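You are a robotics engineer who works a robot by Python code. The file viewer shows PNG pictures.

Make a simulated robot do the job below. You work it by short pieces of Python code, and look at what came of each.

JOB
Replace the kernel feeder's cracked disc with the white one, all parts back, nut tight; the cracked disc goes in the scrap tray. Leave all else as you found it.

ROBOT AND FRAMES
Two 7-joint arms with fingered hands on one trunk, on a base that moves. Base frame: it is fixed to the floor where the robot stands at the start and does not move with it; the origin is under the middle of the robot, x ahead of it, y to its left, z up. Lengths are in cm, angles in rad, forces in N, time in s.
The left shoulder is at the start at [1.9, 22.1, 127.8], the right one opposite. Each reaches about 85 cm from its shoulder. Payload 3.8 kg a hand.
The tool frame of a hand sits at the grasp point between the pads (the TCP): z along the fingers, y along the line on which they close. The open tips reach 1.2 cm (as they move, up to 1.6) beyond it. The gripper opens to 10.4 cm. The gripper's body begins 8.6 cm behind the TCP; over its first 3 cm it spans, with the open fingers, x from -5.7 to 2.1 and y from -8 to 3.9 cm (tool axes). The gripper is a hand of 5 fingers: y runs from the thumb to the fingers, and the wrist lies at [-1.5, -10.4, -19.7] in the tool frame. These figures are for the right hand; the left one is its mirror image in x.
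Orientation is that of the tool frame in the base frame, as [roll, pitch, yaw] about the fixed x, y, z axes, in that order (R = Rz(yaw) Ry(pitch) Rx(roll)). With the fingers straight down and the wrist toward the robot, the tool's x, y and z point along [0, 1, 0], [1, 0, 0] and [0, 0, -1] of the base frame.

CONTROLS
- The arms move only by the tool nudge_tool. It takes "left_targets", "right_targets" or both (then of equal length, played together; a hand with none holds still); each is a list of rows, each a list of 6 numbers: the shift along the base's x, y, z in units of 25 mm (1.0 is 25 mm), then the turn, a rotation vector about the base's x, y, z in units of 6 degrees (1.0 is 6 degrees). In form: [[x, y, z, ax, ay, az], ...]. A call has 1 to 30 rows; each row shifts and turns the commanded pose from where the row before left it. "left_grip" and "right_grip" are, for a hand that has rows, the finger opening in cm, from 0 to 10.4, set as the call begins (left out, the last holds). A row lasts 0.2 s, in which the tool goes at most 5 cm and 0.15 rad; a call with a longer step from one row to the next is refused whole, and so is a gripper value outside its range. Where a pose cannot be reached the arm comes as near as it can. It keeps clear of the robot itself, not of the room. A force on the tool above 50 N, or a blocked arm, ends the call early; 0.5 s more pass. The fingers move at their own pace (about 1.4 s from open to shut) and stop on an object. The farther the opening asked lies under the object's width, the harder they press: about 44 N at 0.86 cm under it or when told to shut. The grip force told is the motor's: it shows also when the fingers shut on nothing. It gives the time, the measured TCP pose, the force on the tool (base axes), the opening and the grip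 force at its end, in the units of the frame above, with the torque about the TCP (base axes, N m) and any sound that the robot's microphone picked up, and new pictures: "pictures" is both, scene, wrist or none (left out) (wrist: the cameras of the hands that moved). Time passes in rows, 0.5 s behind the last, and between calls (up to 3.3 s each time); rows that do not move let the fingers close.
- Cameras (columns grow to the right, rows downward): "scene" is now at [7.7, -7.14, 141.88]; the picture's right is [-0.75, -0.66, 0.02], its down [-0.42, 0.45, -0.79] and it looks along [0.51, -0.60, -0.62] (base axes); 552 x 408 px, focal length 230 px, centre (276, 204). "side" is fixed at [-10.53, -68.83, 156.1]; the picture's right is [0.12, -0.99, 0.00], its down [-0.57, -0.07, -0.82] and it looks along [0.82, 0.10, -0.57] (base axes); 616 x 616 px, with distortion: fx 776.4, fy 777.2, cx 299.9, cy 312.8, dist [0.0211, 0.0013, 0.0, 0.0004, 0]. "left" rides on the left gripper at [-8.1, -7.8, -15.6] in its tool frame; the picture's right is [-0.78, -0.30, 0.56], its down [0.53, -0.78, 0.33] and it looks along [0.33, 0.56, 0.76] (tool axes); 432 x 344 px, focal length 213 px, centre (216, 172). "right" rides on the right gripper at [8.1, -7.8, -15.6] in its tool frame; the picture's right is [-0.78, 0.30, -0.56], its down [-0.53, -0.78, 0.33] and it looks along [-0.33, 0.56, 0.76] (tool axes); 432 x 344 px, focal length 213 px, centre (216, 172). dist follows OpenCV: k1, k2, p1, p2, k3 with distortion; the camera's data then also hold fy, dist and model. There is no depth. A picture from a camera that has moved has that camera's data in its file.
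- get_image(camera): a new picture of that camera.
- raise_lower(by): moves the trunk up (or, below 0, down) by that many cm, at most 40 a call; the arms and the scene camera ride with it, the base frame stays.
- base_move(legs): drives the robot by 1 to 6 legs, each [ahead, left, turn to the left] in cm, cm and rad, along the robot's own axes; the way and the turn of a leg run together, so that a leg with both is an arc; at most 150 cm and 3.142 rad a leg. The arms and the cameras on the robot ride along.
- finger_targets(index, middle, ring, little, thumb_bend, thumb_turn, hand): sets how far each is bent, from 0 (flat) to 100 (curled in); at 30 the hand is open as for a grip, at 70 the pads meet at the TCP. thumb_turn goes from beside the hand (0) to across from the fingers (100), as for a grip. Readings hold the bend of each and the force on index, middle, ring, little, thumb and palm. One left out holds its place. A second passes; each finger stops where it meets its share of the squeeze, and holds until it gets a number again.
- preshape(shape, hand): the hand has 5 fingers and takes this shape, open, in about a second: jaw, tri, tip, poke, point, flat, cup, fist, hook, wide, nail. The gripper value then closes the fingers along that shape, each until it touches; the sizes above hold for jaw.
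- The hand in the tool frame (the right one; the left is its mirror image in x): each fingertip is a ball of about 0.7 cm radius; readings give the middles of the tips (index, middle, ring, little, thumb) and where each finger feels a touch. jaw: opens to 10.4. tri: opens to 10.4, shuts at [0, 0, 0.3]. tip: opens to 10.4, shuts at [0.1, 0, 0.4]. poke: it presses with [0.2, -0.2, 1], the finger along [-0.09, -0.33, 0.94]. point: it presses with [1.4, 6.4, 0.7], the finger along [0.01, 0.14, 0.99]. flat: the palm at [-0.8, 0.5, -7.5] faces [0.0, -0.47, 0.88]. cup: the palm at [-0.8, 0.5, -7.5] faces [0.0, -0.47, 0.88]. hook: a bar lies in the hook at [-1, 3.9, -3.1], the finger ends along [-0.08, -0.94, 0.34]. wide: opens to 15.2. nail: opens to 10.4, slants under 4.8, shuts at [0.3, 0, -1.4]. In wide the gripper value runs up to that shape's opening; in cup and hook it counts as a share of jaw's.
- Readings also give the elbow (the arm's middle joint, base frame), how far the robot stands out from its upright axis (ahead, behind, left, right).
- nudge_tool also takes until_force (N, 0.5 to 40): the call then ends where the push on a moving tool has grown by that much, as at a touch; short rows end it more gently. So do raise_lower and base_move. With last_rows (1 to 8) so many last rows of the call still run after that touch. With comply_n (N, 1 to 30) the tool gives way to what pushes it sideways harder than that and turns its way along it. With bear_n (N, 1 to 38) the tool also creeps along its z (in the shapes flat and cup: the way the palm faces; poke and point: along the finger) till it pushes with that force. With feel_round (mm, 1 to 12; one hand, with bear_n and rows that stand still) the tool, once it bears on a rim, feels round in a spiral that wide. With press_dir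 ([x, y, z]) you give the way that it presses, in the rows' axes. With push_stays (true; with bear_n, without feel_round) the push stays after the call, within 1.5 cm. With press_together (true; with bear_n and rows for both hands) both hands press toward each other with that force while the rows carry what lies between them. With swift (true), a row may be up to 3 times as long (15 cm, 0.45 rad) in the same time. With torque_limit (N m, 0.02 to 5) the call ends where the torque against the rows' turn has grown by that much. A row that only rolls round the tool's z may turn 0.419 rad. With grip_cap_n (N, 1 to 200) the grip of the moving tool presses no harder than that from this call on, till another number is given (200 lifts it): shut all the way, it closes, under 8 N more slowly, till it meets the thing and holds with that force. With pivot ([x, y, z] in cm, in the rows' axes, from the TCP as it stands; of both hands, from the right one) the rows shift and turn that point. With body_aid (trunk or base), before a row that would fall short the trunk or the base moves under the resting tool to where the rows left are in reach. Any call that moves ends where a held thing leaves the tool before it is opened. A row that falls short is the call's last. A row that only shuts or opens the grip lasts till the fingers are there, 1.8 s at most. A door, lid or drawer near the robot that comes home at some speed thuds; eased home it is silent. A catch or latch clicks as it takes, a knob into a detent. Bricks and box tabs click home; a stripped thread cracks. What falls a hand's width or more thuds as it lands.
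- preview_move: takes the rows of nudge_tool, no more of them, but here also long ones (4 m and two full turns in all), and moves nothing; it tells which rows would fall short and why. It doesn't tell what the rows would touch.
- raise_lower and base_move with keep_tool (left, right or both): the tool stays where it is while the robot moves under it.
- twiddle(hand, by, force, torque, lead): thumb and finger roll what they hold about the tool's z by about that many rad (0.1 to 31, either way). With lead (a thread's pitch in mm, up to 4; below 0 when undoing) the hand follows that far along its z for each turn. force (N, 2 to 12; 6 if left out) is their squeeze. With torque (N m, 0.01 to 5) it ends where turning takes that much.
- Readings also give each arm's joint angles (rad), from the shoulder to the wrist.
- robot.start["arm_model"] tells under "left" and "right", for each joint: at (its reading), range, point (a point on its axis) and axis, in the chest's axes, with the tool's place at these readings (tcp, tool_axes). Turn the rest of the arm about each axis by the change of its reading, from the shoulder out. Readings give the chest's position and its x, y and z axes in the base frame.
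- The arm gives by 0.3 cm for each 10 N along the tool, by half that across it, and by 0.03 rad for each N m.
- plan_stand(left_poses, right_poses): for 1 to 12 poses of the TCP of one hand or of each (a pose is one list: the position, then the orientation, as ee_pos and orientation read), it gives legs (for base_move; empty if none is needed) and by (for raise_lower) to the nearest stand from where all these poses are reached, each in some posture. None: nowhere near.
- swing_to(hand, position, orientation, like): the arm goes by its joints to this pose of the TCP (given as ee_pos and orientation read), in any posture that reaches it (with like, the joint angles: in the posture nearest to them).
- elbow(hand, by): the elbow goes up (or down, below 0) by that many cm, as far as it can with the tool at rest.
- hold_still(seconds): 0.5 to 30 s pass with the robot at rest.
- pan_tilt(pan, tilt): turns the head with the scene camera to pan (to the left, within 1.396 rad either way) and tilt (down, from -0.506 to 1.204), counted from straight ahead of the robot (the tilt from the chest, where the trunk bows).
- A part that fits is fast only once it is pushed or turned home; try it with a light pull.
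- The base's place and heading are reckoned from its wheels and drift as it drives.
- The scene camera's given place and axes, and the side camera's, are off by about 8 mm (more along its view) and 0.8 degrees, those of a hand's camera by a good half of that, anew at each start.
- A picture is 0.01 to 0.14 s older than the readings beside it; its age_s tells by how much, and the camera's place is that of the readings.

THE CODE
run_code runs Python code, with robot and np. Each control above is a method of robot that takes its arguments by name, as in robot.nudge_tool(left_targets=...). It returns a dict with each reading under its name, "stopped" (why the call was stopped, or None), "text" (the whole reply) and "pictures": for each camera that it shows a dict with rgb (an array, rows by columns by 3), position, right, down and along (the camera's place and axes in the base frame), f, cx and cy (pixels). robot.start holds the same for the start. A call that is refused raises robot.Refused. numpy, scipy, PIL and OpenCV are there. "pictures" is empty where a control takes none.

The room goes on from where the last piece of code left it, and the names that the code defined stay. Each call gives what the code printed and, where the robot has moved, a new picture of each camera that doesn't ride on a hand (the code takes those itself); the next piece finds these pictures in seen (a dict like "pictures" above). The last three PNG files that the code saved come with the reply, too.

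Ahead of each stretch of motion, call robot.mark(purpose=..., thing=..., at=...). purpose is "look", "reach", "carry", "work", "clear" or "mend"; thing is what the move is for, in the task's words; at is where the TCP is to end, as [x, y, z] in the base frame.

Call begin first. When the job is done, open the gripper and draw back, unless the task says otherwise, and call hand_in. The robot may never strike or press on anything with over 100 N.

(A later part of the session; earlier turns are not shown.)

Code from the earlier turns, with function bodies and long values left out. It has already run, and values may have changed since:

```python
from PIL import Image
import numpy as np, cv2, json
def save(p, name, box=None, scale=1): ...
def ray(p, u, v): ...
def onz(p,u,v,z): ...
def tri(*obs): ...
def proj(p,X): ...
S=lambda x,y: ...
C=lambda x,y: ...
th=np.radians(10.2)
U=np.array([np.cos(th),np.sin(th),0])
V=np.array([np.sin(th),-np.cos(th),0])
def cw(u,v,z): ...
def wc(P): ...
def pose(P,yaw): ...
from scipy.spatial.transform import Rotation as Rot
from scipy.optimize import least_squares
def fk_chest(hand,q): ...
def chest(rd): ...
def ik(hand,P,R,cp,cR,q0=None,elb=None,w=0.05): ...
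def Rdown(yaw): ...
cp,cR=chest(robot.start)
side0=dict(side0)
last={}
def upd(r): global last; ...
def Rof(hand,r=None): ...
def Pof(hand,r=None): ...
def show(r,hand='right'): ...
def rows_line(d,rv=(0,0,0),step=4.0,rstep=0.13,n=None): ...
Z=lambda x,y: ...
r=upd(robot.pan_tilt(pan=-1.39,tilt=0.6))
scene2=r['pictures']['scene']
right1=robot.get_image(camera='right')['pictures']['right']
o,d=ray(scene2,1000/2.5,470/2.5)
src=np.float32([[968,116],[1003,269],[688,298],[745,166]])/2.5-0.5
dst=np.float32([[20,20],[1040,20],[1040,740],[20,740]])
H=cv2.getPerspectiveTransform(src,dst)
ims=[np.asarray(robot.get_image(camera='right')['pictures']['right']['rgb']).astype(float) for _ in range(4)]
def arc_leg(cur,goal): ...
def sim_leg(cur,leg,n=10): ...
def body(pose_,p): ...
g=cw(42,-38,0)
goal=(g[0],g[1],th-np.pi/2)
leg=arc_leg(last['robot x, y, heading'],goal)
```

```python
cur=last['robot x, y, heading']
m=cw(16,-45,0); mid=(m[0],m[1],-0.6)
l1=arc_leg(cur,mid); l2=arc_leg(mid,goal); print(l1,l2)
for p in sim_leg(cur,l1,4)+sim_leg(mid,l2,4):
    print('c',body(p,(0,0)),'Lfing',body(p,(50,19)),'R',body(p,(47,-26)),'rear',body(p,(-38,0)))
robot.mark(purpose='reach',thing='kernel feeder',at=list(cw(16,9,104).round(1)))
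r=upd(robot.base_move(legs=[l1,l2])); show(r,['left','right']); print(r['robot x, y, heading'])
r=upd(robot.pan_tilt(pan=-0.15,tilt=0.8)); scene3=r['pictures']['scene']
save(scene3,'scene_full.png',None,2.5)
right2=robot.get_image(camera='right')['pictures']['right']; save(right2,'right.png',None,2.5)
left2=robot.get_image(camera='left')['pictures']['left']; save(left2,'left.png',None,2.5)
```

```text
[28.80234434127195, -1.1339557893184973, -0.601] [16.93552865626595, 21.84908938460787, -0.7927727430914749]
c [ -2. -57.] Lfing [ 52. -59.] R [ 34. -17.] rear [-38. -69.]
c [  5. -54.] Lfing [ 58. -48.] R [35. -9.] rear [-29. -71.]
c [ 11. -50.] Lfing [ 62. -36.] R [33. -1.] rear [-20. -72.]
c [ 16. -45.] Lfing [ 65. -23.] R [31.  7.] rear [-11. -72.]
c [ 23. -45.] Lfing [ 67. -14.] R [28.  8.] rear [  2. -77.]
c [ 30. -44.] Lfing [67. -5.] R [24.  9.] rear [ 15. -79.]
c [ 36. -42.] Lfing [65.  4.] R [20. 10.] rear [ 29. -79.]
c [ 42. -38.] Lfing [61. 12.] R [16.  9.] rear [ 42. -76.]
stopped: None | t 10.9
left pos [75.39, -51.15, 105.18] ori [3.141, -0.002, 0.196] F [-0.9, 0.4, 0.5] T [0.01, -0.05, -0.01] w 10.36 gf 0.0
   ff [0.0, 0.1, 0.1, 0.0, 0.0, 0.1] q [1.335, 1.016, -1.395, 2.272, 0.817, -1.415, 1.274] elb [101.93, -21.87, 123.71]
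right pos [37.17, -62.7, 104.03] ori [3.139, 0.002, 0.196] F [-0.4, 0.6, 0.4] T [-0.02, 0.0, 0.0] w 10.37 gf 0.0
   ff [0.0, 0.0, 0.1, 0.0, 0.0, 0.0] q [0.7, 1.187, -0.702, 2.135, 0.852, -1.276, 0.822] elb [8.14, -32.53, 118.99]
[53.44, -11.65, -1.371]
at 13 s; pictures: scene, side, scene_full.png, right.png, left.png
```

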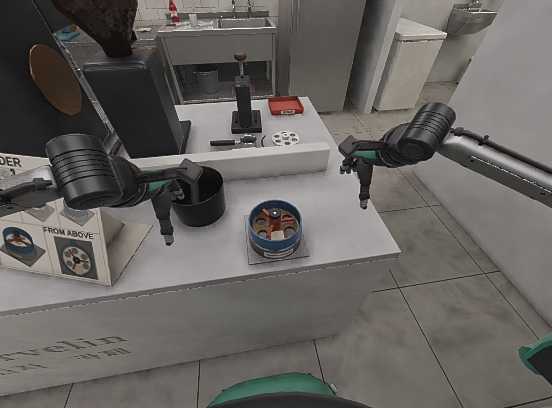

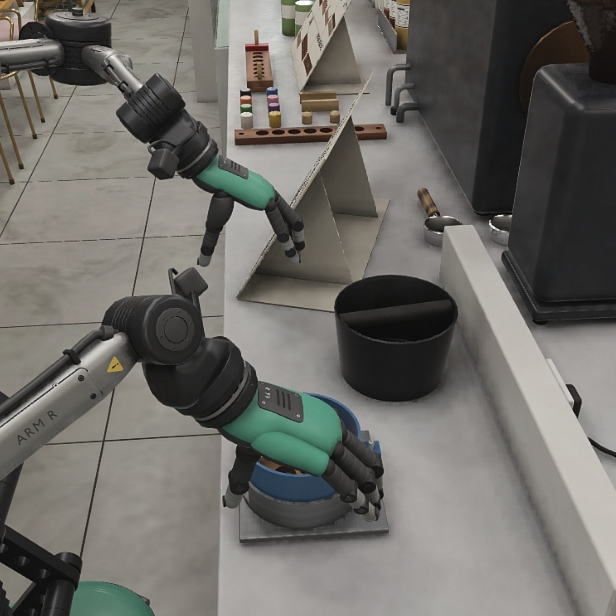

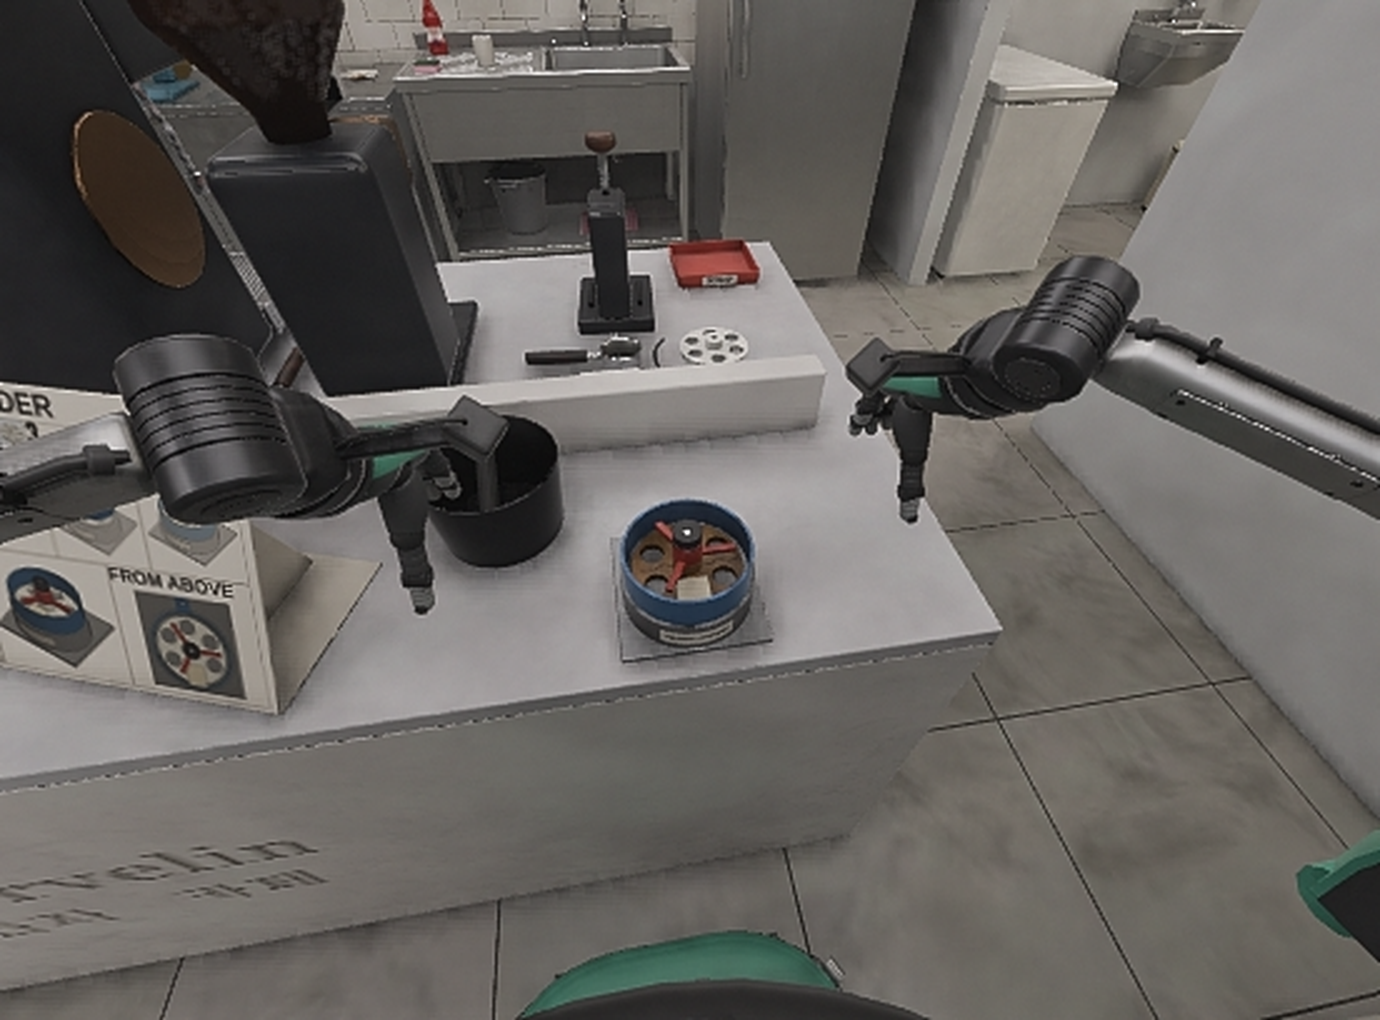

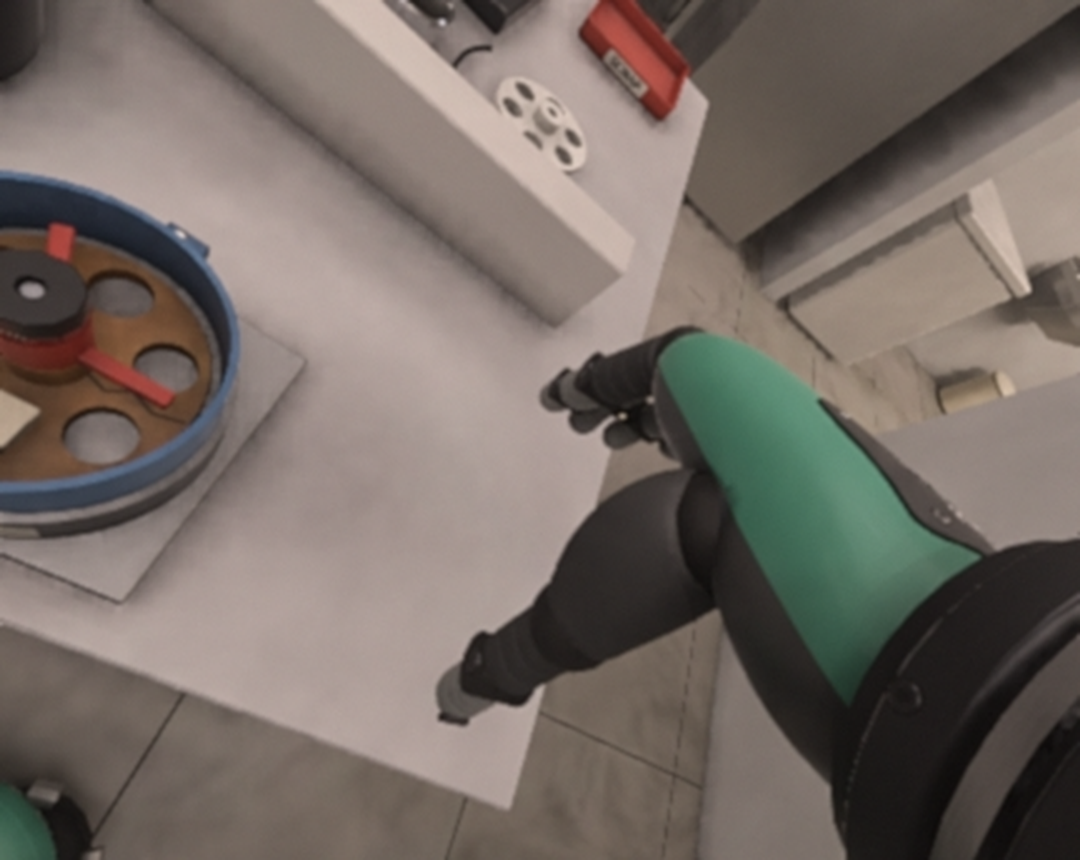

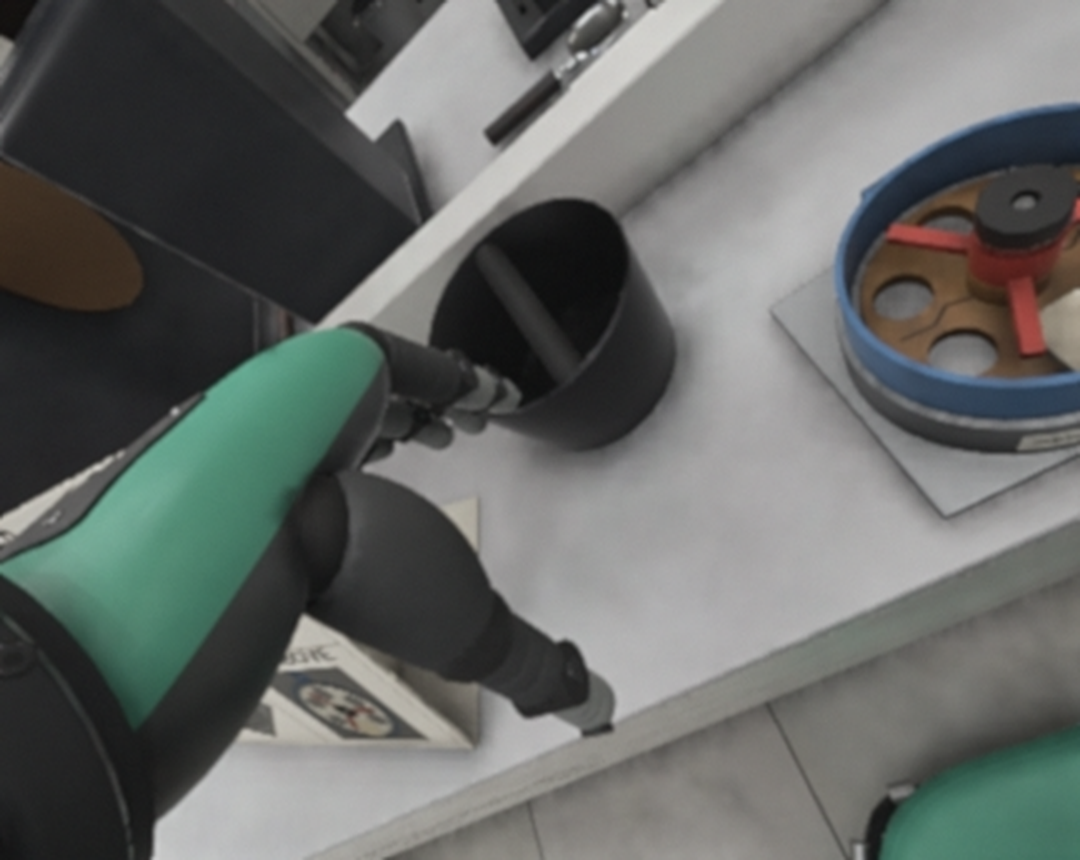

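```python
def grab(cam,n=4):
    ps=[robot.get_image(camera=cam)['pictures'][cam] for _ in range(n)]
    p=dict(ps[-1]); p['rgb']=np.mean([np.asarray(q['rgb']).astype(float) for q in ps],0).round().astype(np.uint8)
    if cam in('left','right'): p['P']=Pof(cam); p['R']=Rof(cam)
    p['cam']=cam
    return p
right2=grab('right'); left2=grab('left'); scene3=grab('scene'); side1=grab('side')
save(right2,'a.png',(0,60,140,250),6)
save(left2,'b.png',(292,30,432,220),6)
save(scene3,'c.png',(235,190,320,275),12)
```

```text
at 13 s; pictures: a.png, b.png, c.png
```

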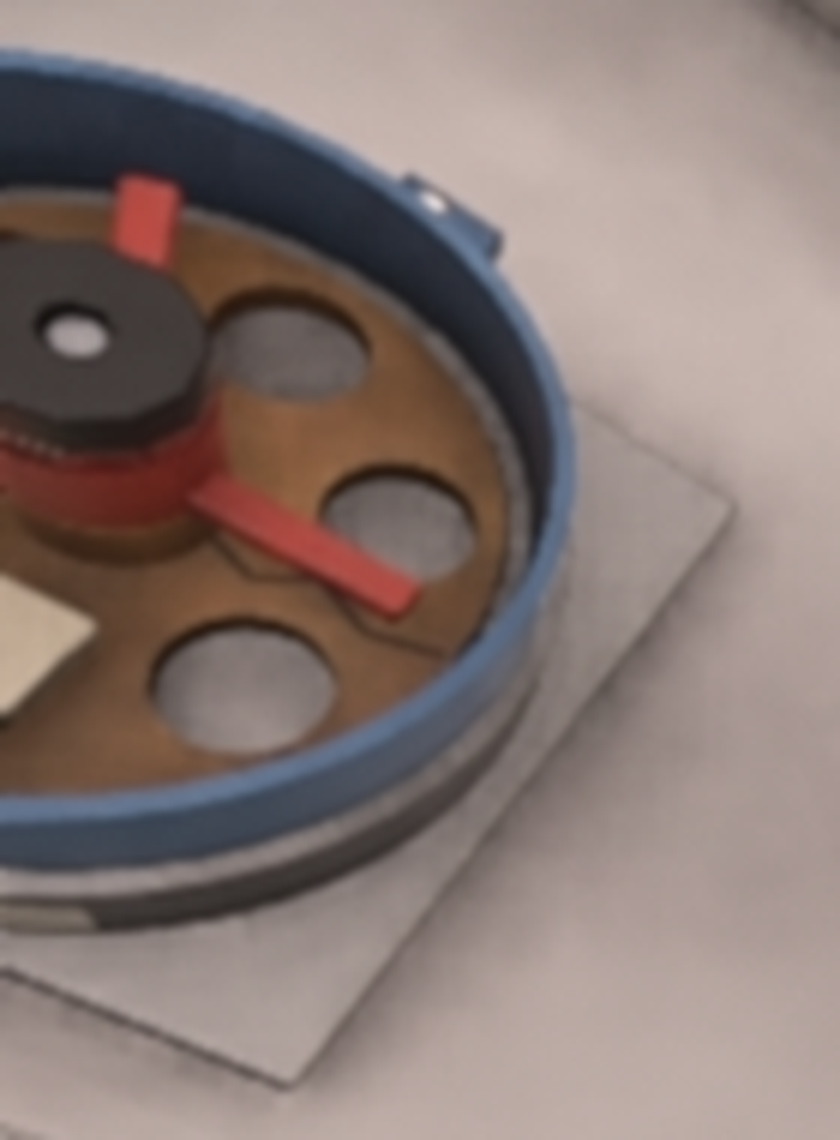

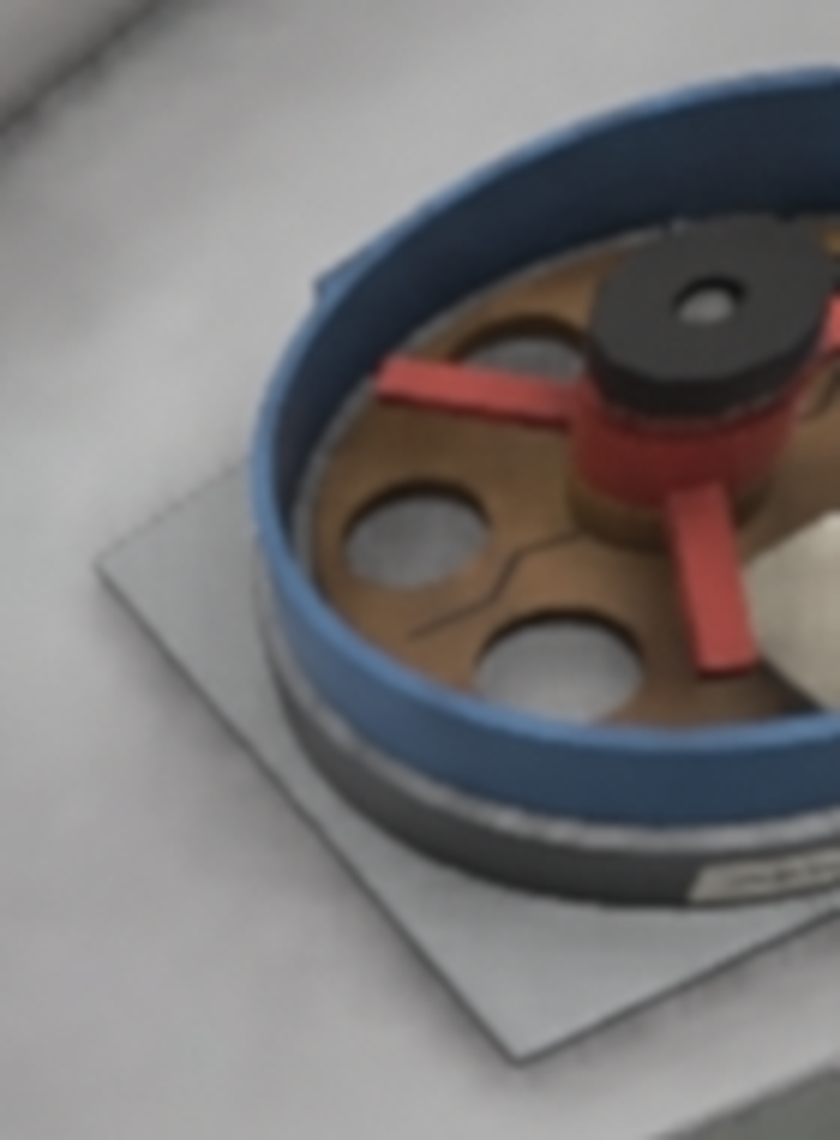

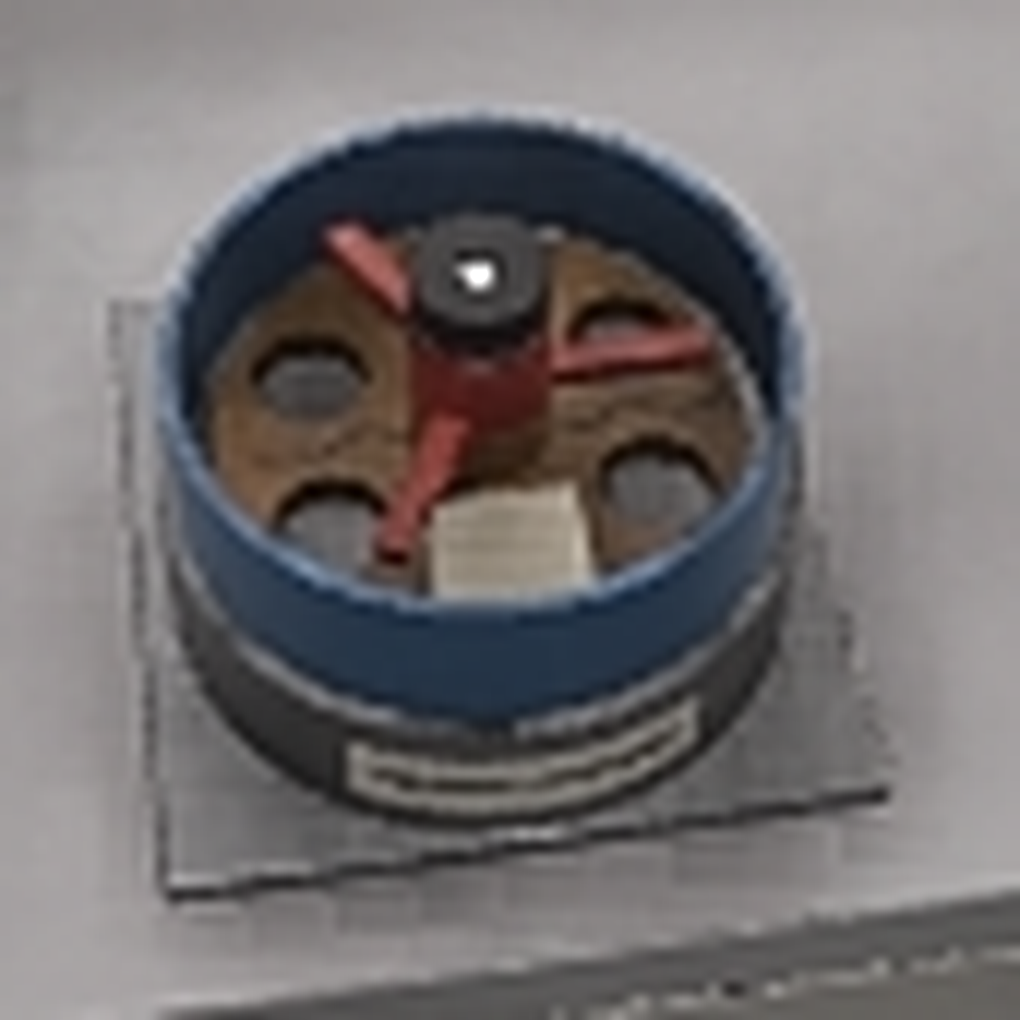

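```python
from PIL import ImageDraw
def zo(x0,y0,s): return lambda x,y:(x0+x/s,y0+y/s)
zr,zl,zc,zs=zo(0,60,6),zo(292,30,6),zo(235,190,12),zo(230,380,7)
OBS=[]
def add(p,z,d):
    for k,v in d.items(): OBS.append((p,k,np.array(z(*v))))
side0['cam']='side'
add(right2,zr,dict(nut=(75,330),pNR=(290,1082),pFR=(735,507),pin=(433,203),aA=(410,600),aB=(150,180),br=(97,628)))
add(left2,zl,dict(nut=(708,299),pNL=(518,1060),pFL=(98,566),aB=(382,374),aC=(727,665)))
add(scene3,zc,dict(nut=(478,268),pNL=(168,888),pNR=(890,790),pFL=(108,300),aA=(712,343),aB=(335,232),aC=(395,548),br=(577,483)))
add(side0,zs,dict(nut=(490,245),pNR=(68,1115),pFR=(1112,1045),pFL=(968,355),pin=(990,432),aA=(516,625),aB=(745,277),aC=(222,308),br=(342,532)))
for k in sorted(set(o[1] for o in OBS)):
    X,res=tri(*[(p,*uv) for p,n,uv in OBS if n==k]); print(k,X.round(2),res)
def overlay(p,name,box,scale,pts=(),circ=(),lines=()):
    im=Image.fromarray(np.asarray(p['rgb']).astype(np.uint8)).crop(box); im=im.resize((int(im.width*scale),int(im.height*scale)),Image.LANCZOS)
    d=ImageDraw.Draw(im); f=lambda X:(proj(p,X)-np.array(box[:2]))*scale
    for X,rad in pts:
        u,v=f(X)[0]; rr=rad*p['f']/np.linalg.norm(np.array(X)-p['position'])*scale
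        d.ellipse([u-rr,v-rr,u+rr,v+rr],outline=(255,255,0)); d.line([u-3,v,u+3,v],fill=(255,0,0)); d.line([u,v-3,u,v+3],fill=(255,0,0))
    for c,rad in circ:
        a=np.linspace(0,2*np.pi,49); P=np.array(c)+rad*np.stack([np.cos(a),np.sin(a),0*a],1)
        for u,v in f(P): d.ellipse([u-1,v-1,u+1,v+1],fill=(0,255,0))
    for L in lines: d.line([tuple(x) for x in f(np.array(L))],fill=(0,255,255))
    if name: im.save(name)
    return im
def tips(hand,r=None): 
    r=r or last
    return [Pof(hand,r)+Rof(hand,r)@np.array(t) for t in r[hand+'_fingertips']]
overlay(right2,'a.png',(160,120,290,300),6,[(t,0.7) for t in tips('right')])
overlay(left2,'b.png',(140,120,270,300),6,[(t,0.7) for t in tips('left')])
overlay(side1,'c.png',(190,220,400,540),4,[(t,0.7) for t in tips('left')+tips('right')])
```

```text
aA [ 51.14 -61.86  91.28] [0.29, 0.41, 0.14]
aB [ 59.58 -64.84  91.88] [0.42, 0.72, 0.78, 0.22]
aC [ 57.49 -55.96  91.67] [0.55, 0.64, 0.2]
br [ 54.12 -58.53  90.09] [0.26, 0.36, 0.13]
nut [ 55.98 -60.8   95.4 ] [0.32, 0.68, 0.71, 0.21]
pFL [ 66.19 -68.81  83.89] [0.57, 0.63, 0.13]
pFR [ 50.19 -72.06  83.92] [0.06, 0.06]
pNL [ 62.42 -51.97  82.98] [0.44, 0.44]
pNR [ 46.67 -54.9   83.69] [0.22, 0.42, 0.21]
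pin [ 58.17 -69.46  90.03] [0.18, 0.18]
at 13 s; pictures: a.png, b.png, c.png
```

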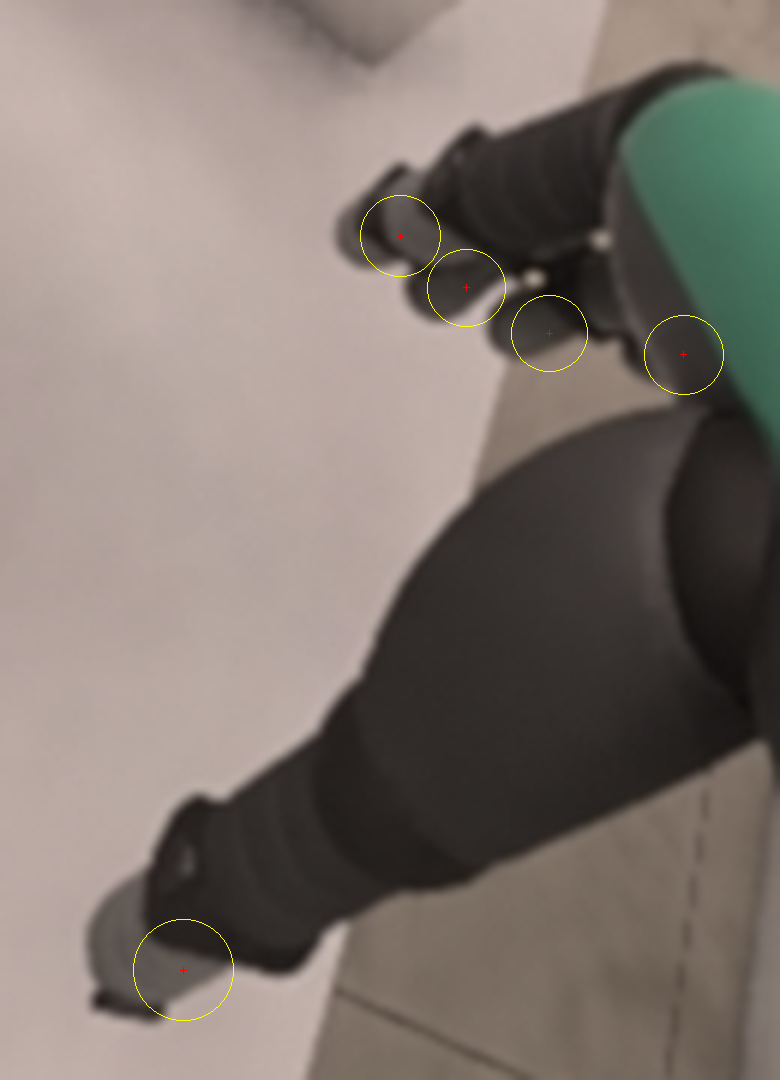

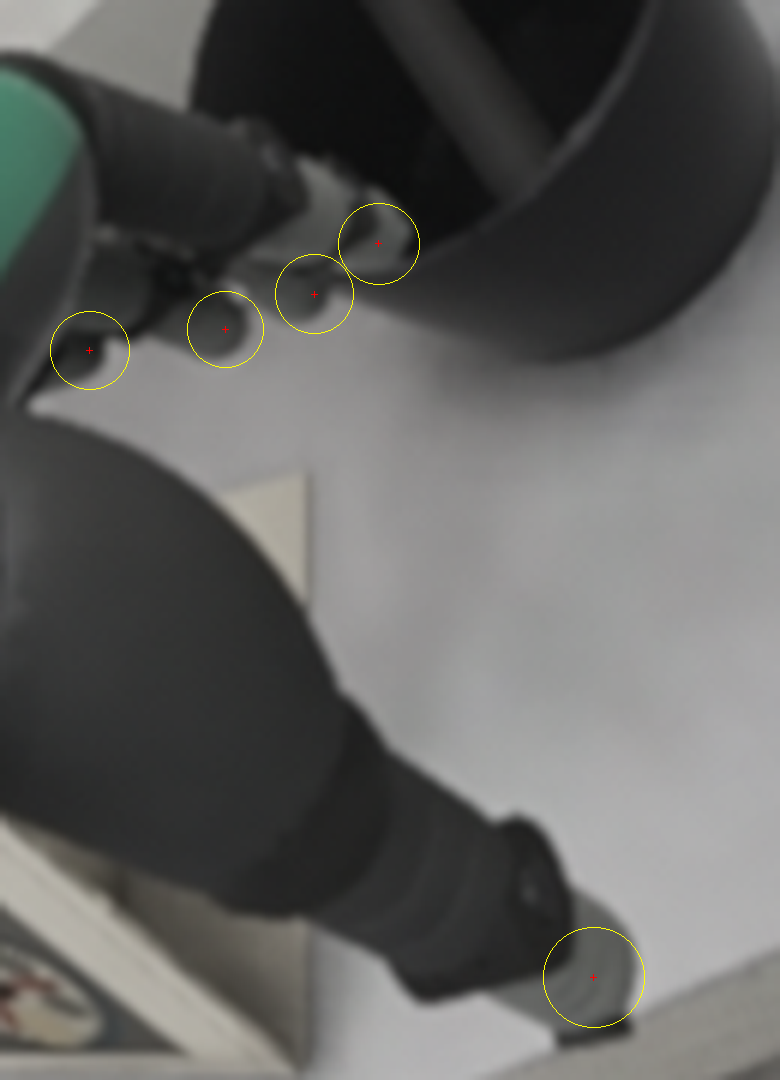

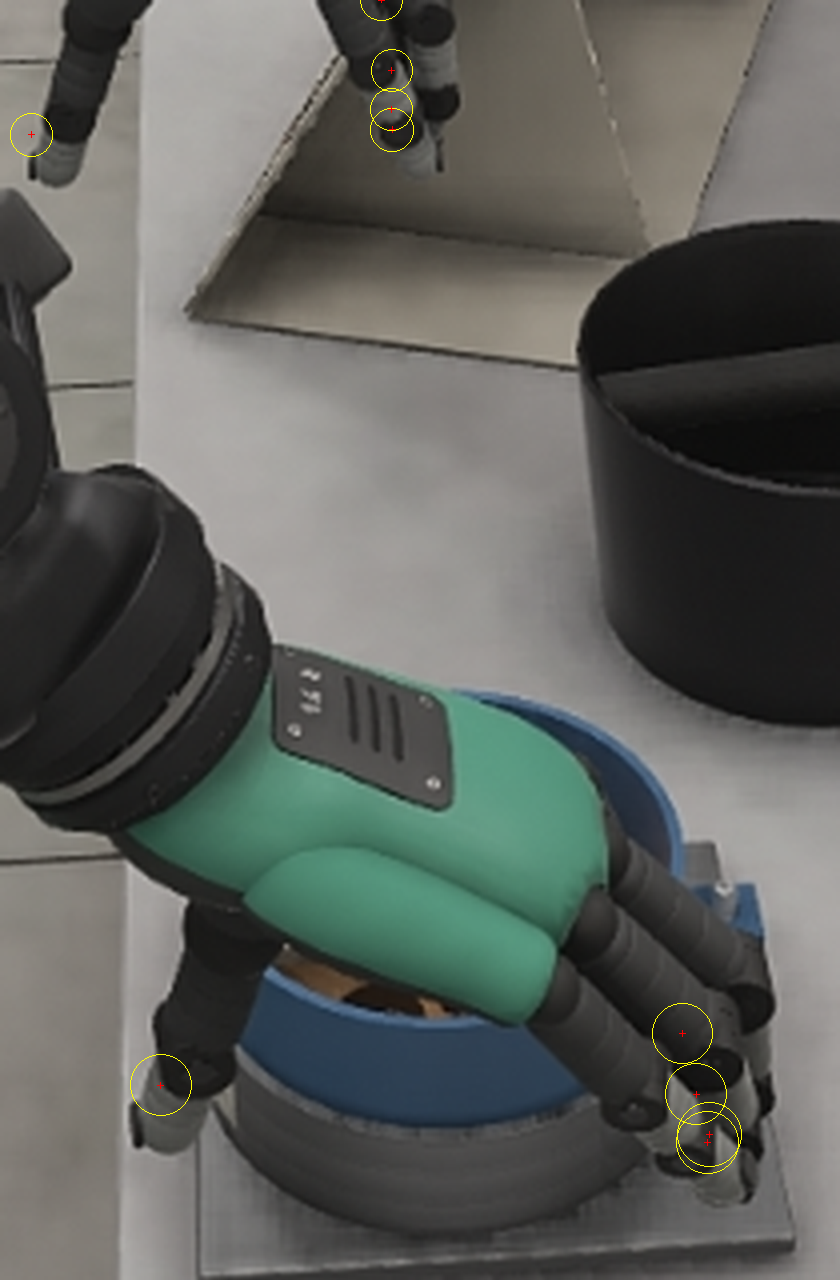

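```python
CAL={c:np.zeros(6) for c in ('left','right','scene','side')}
def corr(p,c=None):
    c=CAL[p['cam']] if c is None else c
    A=np.stack([p['right'],p['down'],p['along']],1)
    u_,s_,vt=np.linalg.svd(A); A=u_@vt
    q=dict(p); q['position']=np.array(p['position'])+A@c[:3]
    A2=A@Rot.from_rotvec(c[3:]).as_matrix(); q['right'],q['down'],q['along']=A2.T
    return q
KN=[]  # known 3D points: (picture, X, uv, sigma px)
z1=zo(160,120,6); t=tips('right')
KN+=[(right2,t[0],z1(375,233),1.5),(right2,t[1],z1(442,285),1.5),(right2,t[2],z1(524,324),1.5),(right2,t[4],z1(140,950),2.0)]
z1=zo(140,120,6); t=tips('left')
KN+=[(left2,t[0],z1(375,232),1.5),(left2,t[1],z1(300,292),1.5),(left2,t[2],z1(216,326),1.5),(left2,t[4],z1(583,957),2.0)]
z1=zo(190,220,4)
KN+=[(side1,t[4],z1(58,163),1.5),(side1,t[0],z1(418,155),1.5),(side1,tips('right')[4],z1(170,1124),1.5)]
PRI=dict(left=(0.3,0.005),right=(0.3,0.005),scene=(0.6,0.009),side=(1.2,0.015))
def BA(verbose=True,extra=None):
    names=sorted(set(o[1] for o in OBS if sum(1 for q in OBS if q[1]==o[1])>1)); cams=list(CAL)
    X0=[tri(*[(corr(p),*uv) for p,n,uv in OBS if n==k])[0] for k in names]
    x0=np.r_[np.concatenate([CAL[c] for c in cams]),np.concatenate(X0)]
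    pics={id(o[0]):o[0] for o in OBS+KN}
    def f(x):
        C={c:x[6*i:6*i+6] for i,c in enumerate(cams)}; X=dict(zip(names,x[24:].reshape(-1,3)))
        Q={k:corr(p,C[p['cam']]) for k,p in pics.items()}
        r=[(proj(Q[id(p)],X[n])[0]-uv)/0.6 for p,n,uv in OBS if n in X]
        r+=[(proj(Q[id(p)],P)[0]-np.array(uv))/s for p,P,uv,s in KN]
        for c in cams: r+= [C[c][:3]/PRI[c][0],C[c][3:]/PRI[c][1]]
        pl=[X[k][2] for k in ('pNR','pFR','pNL','pFL')]; r.append((np.array(pl)-np.mean(pl))/0.03)
        al=[X[k][2] for k in ('aA','aB','aC')]; r.append((np.array(al)-np.mean(al))/0.05)
        if extra: r+=extra(X)
        return np.concatenate(r)
    s=least_squares(f,x0,loss='soft_l1',x_scale=np.tile([1,1,1,.02,.02,.02],4).tolist()+[1]*(len(x0)-24))
    for i,c in enumerate(cams): CAL[c]=s.x[6*i:6*i+6]
    X=dict(zip(names,s.x[24:].reshape(-1,3)))
    sd=np.sqrt(np.diag(np.linalg.inv(s.jac.T@s.jac)))[24:].reshape(-1,3)
    if verbose:
        for c in cams: print(c,CAL[c][:3].round(2),CAL[c][3:].round(4))
        for k,e in zip(names,sd): print(k,X[k].round(2),'+-',e.round(2),[ (p['cam'][0:2],(proj(corr(p),X[k])[0]-uv).round(1).tolist()) for p,n,uv in OBS if n==k])
        print('known',[(proj(corr(p),P)[0]-np.array(uv)).round(1).tolist() for p,P,uv,s_ in KN])
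    return X
FX=BA()
print(np.linalg.norm(FX['pNR']-FX['pNL']),np.linalg.norm(FX['pNR']-FX['pFR']),np.linalg.norm(FX['pFL']-FX['pFR']),np.linalg.norm(FX['pFL']-FX['pNL']))
print((FX['aA']+FX['aB']+FX['aC'])/3)
```

```text
left [ 0.17  0.14 -0.19] [0.0009 0.0006 0.0015]
right [ 0.41  0.08 -0.39] [-0.0002 -0.0004 -0.0047]
scene [ 0.17 -0.78  0.07] [0.0057 0.0033 0.002 ]
side [ 0.79 -0.46  0.29] [ 0.0043 -0.015  -0.0006]
aA [ 50.65 -61.48  93.18] +- [0.12 0.11 0.19] [('ri', [-0.1, 0.0]), ('sc', [0.0, -0.3]), ('si', [0.0, 0.2])]
aB [ 59.22 -64.35  93.18] +- [0.14 0.13 0.19] [('ri', [0.0, 0.4]), ('le', [-0.0, 0.3]), ('sc', [0.2, -0.3]), ('si', [0.2, -0.3])]
aC [ 57.36 -55.6   93.16] +- [0.14 0.11 0.19] [('le', [0.1, -0.0]), ('sc', [-0.2, -0.1]), ('si', [0.0, -0.1])]
br [ 53.55 -58.2   91.98] +- [0.14 0.11 0.23] [('ri', [0.1, -0.1]), ('sc', [-0.0, 0.3]), ('si', [-0.1, -0.1])]
nut [ 55.72 -60.45  96.55] +- [0.13 0.11 0.18] [('ri', [-0.2, -0.3]), ('le', [0.2, 0.1]), ('sc', [0.4, -0.1]), ('si', [0.2, 0.2])]
pFL [ 65.7  -68.03  85.72] +- [0.17 0.19 0.27] [('le', [-0.4, -0.4]), ('sc', [0.2, 0.3]), ('si', [-0.2, 0.1])]
pFR [ 49.76 -71.3   85.73] +- [0.14 0.19 0.27] [('ri', [-0.1, -0.5]), ('si', [-0.2, 0.3])]
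pNL [ 62.17 -51.49  85.73] +- [0.15 0.13 0.27] [('le', [0.0, -0.1]), ('sc', [-0.1, 0.2])]
pNR [ 46.33 -54.74  85.72] +- [0.12 0.11 0.27] [('ri', [0.1, 0.4]), ('sc', [-0.3, -0.1]), ('si', [0.2, -0.2])]
pin [ 57.36 -68.67  91.83] +- [0.17 0.16 0.26] [('ri', [-0.0, 0.1]), ('si', [0.1, -0.1])]
known [[0.3, -0.1], [0.1, -0.2], [-0.1, 0.8], [2.0, -0.6], [-0.9, 0.9], [1.0, -0.7], [0.3, -0.5], [-0.6, 0.4], [-1.1, -0.3], [-0.9, 0.4], [0.0, -0.5]]
16.16531712037852 16.909597518643093 16.266646385843526 16.914345987517166
[ 55.74674702 -60.47707007  93.1736144 ]
at 13 s; pictures: none, as the robot has not moved
```

```python
AX=np.array([55.73,-60.46,0])
s0=corr(side0)
def zr_at(p,uv,rad):
    # height at which the ray passes at the near side of a cylinder of that radius round AX
    o,d=ray(p,*uv); a=d[0]**2+d[1]**2; oc=o[:2]-AX[:2]; b=2*oc@d[:2]; c=oc@oc-rad**2
    D=b*b-4*a*c
    return [round(float(o[2]+d[2]*(-b+s*np.sqrt(D))/(2*a)),2) for s in(-1,1)]
def rad_at(p,uv):
    o,d=ray(p,*uv); n=np.array([-d[1],d[0]]); n/=np.linalg.norm(n); return round(float((o[:2]-AX[:2])@n),2)
print('nut r',rad_at(s0,zs(397,250)),rad_at(s0,zs(586,250)),'red hub',rad_at(s0,zs(402,400)),rad_at(s0,zs(587,420)),'brown hub',rad_at(s0,zs(405,500)),rad_at(s0,zs(585,500)))
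print('ring r',rad_at(s0,zs(72,385)),rad_at(s0,zs(918,385)),'inner',rad_at(s0,zs(93,385)),rad_at(s0,zs(897,385)),'housing',rad_at(s0,zs(933,700)))
print('nut top near',zr_at(s0,zs(492,312),1.5),'far',zr_at(s0,zs(490,180),1.5),'nut bottom',zr_at(s0,zs(492,362),1.5),'red top',zr_at(s0,zs(492,377),1.5))
print('red bottom',zr_at(s0,zs(450,497),1.5),'brown hub bottom',zr_at(s0,zs(460,555),1.5))
print('ring top near',zr_at(s0,zs(500,680),6.9),'far',zr_at(s0,zs(495,85),6.9),'ring bottom',zr_at(s0,zs(500,853),6.9),'housing bottom',zr_at(s0,zs(500,1038),7.2))
print('plate bottom',onz(s0,*zs(68,1138),85.0),onz(s0,*zs(68,1115),85.72))
for z in (91,90.5,90,89.5): print(z,'tab',[onz(s0,*zs(*q),z).round(2) for q in [(1056,520),(1042,428),(990,480)]])
C3=lambda z:AX+np.array([0,0,z])
overlay(s0,'a.png',(230,380,400,550),7,[(FX['pin'],0.3)],[(C3(96.55),1.5),(C3(94.4),6.9),(C3(89.9),6.9),(C3(85.72),7.2)])
overlay(corr(right2),'b.png',(0,60,140,250),6,[(FX['pin'],0.3)],[(C3(96.55),1.5),(C3(94.4),6.9),(C3(89.9),6.9),(C3(90.0),6.0)])
```

```text
nut r 1.55 -1.53 red hub 1.53 -1.55 brown hub 1.52 -1.52
ring r 6.95 -7.01 inner 6.61 -6.66 housing -7.52
nut top near [96.48, 93.71] far [99.28, 96.64] nut bottom [95.4, 92.58] red top [95.07, 92.23]
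red bottom [92.2, 89.64] brown hub bottom [90.94, 88.17]
ring top near [93.79, 79.27] far [105.82, 94.09] ring bottom [89.9, 74.46] housing bottom [85.86, 68.69]
plate bottom [ 46.43560382 -54.66474609  85.        ] [ 46.31354221 -54.72659326  85.72      ]
91 tab [array([ 56.26, -69.86,  91.  ]), array([ 58.42, -69.52,  91.  ]), array([ 57.06, -68.71,  91.  ])]
90.5 tab [array([ 56.76, -69.86,  90.5 ]), array([ 58.94, -69.52,  90.5 ]), array([ 57.57, -68.71,  90.5 ])]
90 tab [array([ 57.27, -69.86,  90.  ]), array([ 59.46, -69.52,  90.  ]), array([ 58.09, -68.7 ,  90.  ])]
89.5 tab [array([ 57.78, -69.87,  89.5 ]), array([ 59.99, -69.52,  89.5 ]), array([ 58.6 , -68.69,  89.5 ])]
at 13 s; pictures: a.png, b.png
```

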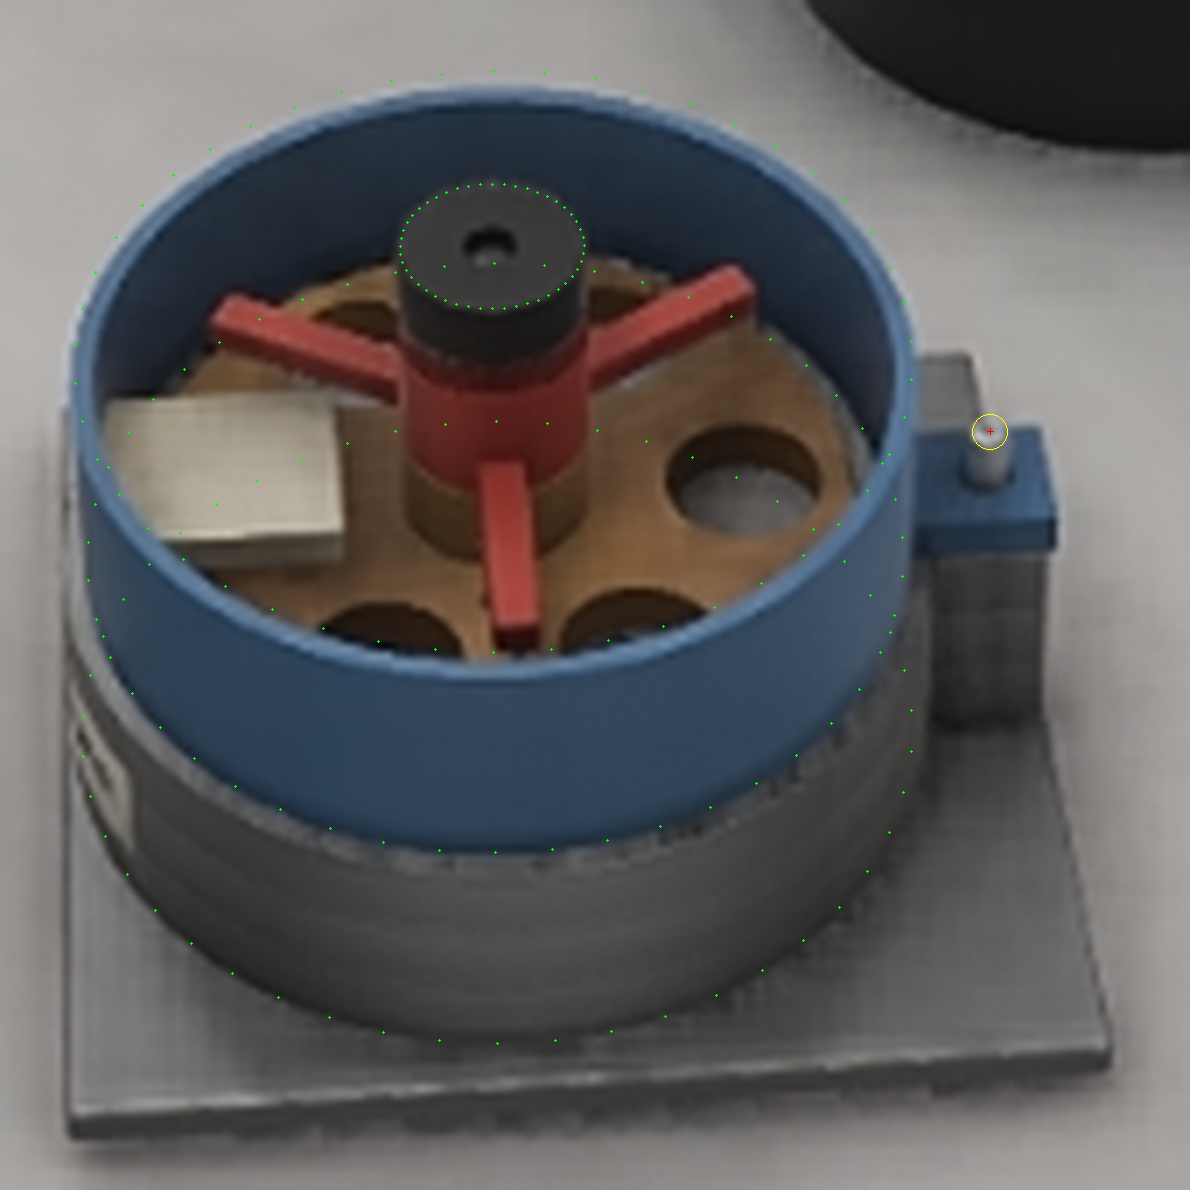

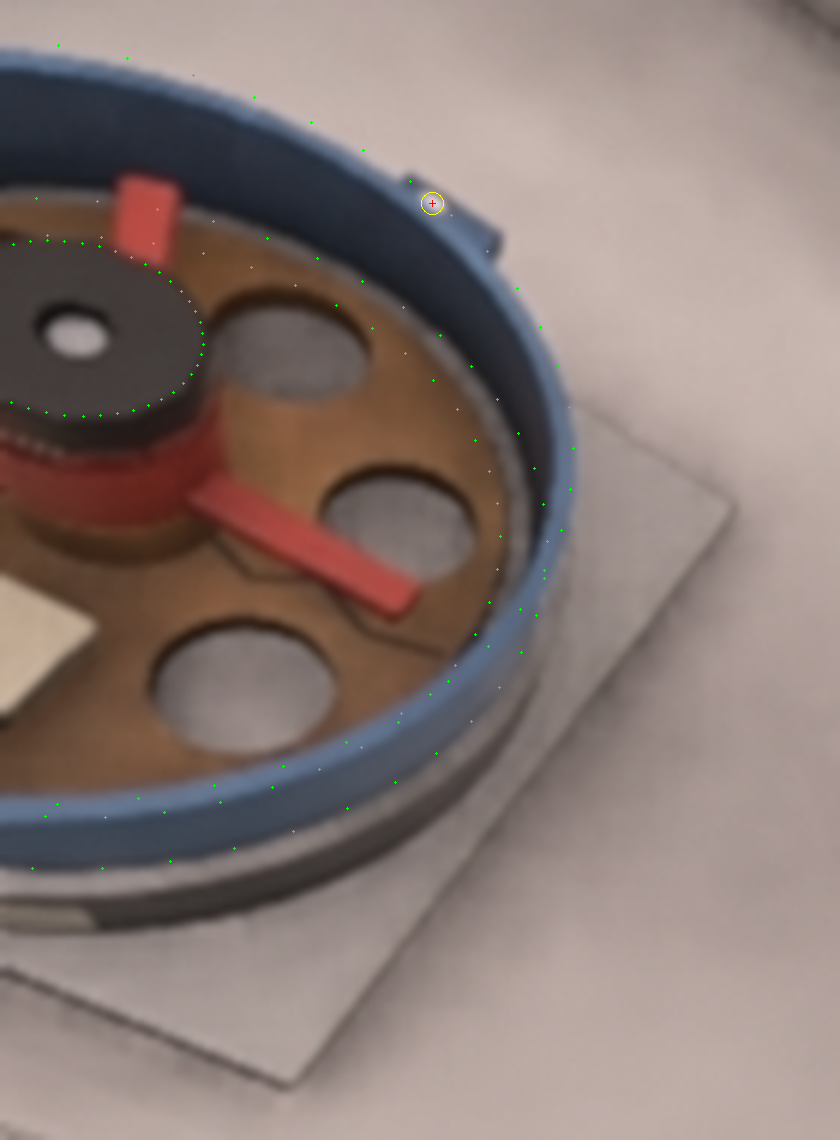

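```python
def rv_to(hand,Rt): return Rot.from_matrix(Rt@Rof(hand).T).as_rotvec()
CMD={'right':[Pof('right'),Rof('right')],'left':[Pof('left'),Rof('left')]}
def path_rows(hand,way,step=4.0,rstep=0.13):
    # way: list of (P, R or None, optional step); starts from the measured pose
    P=Pof(hand); R=Rof(hand); rows=[]
    for w in way:
        Pt=np.array(w[0],float); Rt=R if w[1] is None else w[1]
        rows+=rows_line(Pt-P,Rot.from_matrix(Rt@R.T).as_rotvec(),w[2] if len(w)>2 else step,rstep)
        P,R=Pt,Rt
    return rows
def go(way,hand='right',grip=None,still=0,**kw):
    rows=path_rows(hand,way)+[[0]*6]*still
    a={hand+'_targets':rows}
    if grip is not None: a[hand+'_grip']=grip
    r=upd(robot.nudge_tool(**a,**kw)); show(r,hand); return r
YAW=0.196+0.1
robot.mark(purpose='reach',thing='nut',at=[55.7,-60.5,96.45])
r=upd(robot.preshape(shape='tip',hand='right')); print(r['right_fingertips'],r['right_bend'])
r=go([(C3(100.0)+[-4,-0.5,1.5],Rdown(YAW)),(C3(99.5),Rdown(YAW),2.5)],grip=5.0)
print(r['right_fingertips'])
right3=grab('right'); side2=grab('side'); left3=grab('left')
overlay(corr(right3),'a.png',(110,100,330,320),5,[(t,0.7) for t in tips('right')]+[(FX['nut'],0.1)],[(C3(96.55),1.5)])
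overlay(corr(side2),'b.png',(200,330,400,550),5,[(t,0.7) for t in tips('right')])
save(left3,'c.png',None,2.5)
```

```text
[[0.01, 5.82, 0.13], [-1.01, -0.27, -4.27], [-2.5, -0.81, -5.18], [-3.52, -0.88, -5.72], [-0.05, -5.91, 0.23]] [31.0, 90.0, 93.0, 93.0, 30.0, 97.0]
stopped: None | t 15.7
right pos [55.92, -60.2, 99.46] ori [-3.141, -0.004, 0.294] F [-0.1, 1.5, -0.5] T [0.01, 0.01, 0.0] w 4.73 gf 0.0
   ff [0.0, 0.0, 0.1, 0.0, 0.0, 0.0] q [0.834, 0.616, -0.986, 1.979, 0.494, -1.484, 0.948] elb [21.38, -39.79, 111.57]
    right joints allow a turn about the tool's z of : [2.094, -3.665]
[[-0.01, 3.18, 0.36], [-0.89, -0.48, -4.74], [-2.55, -0.68, -5.41], [-3.75, -0.77, -6.14], [-0.04, -3.3, 0.3]]
at 16 s; pictures: scene, side, a.png, b.png, c.png
```

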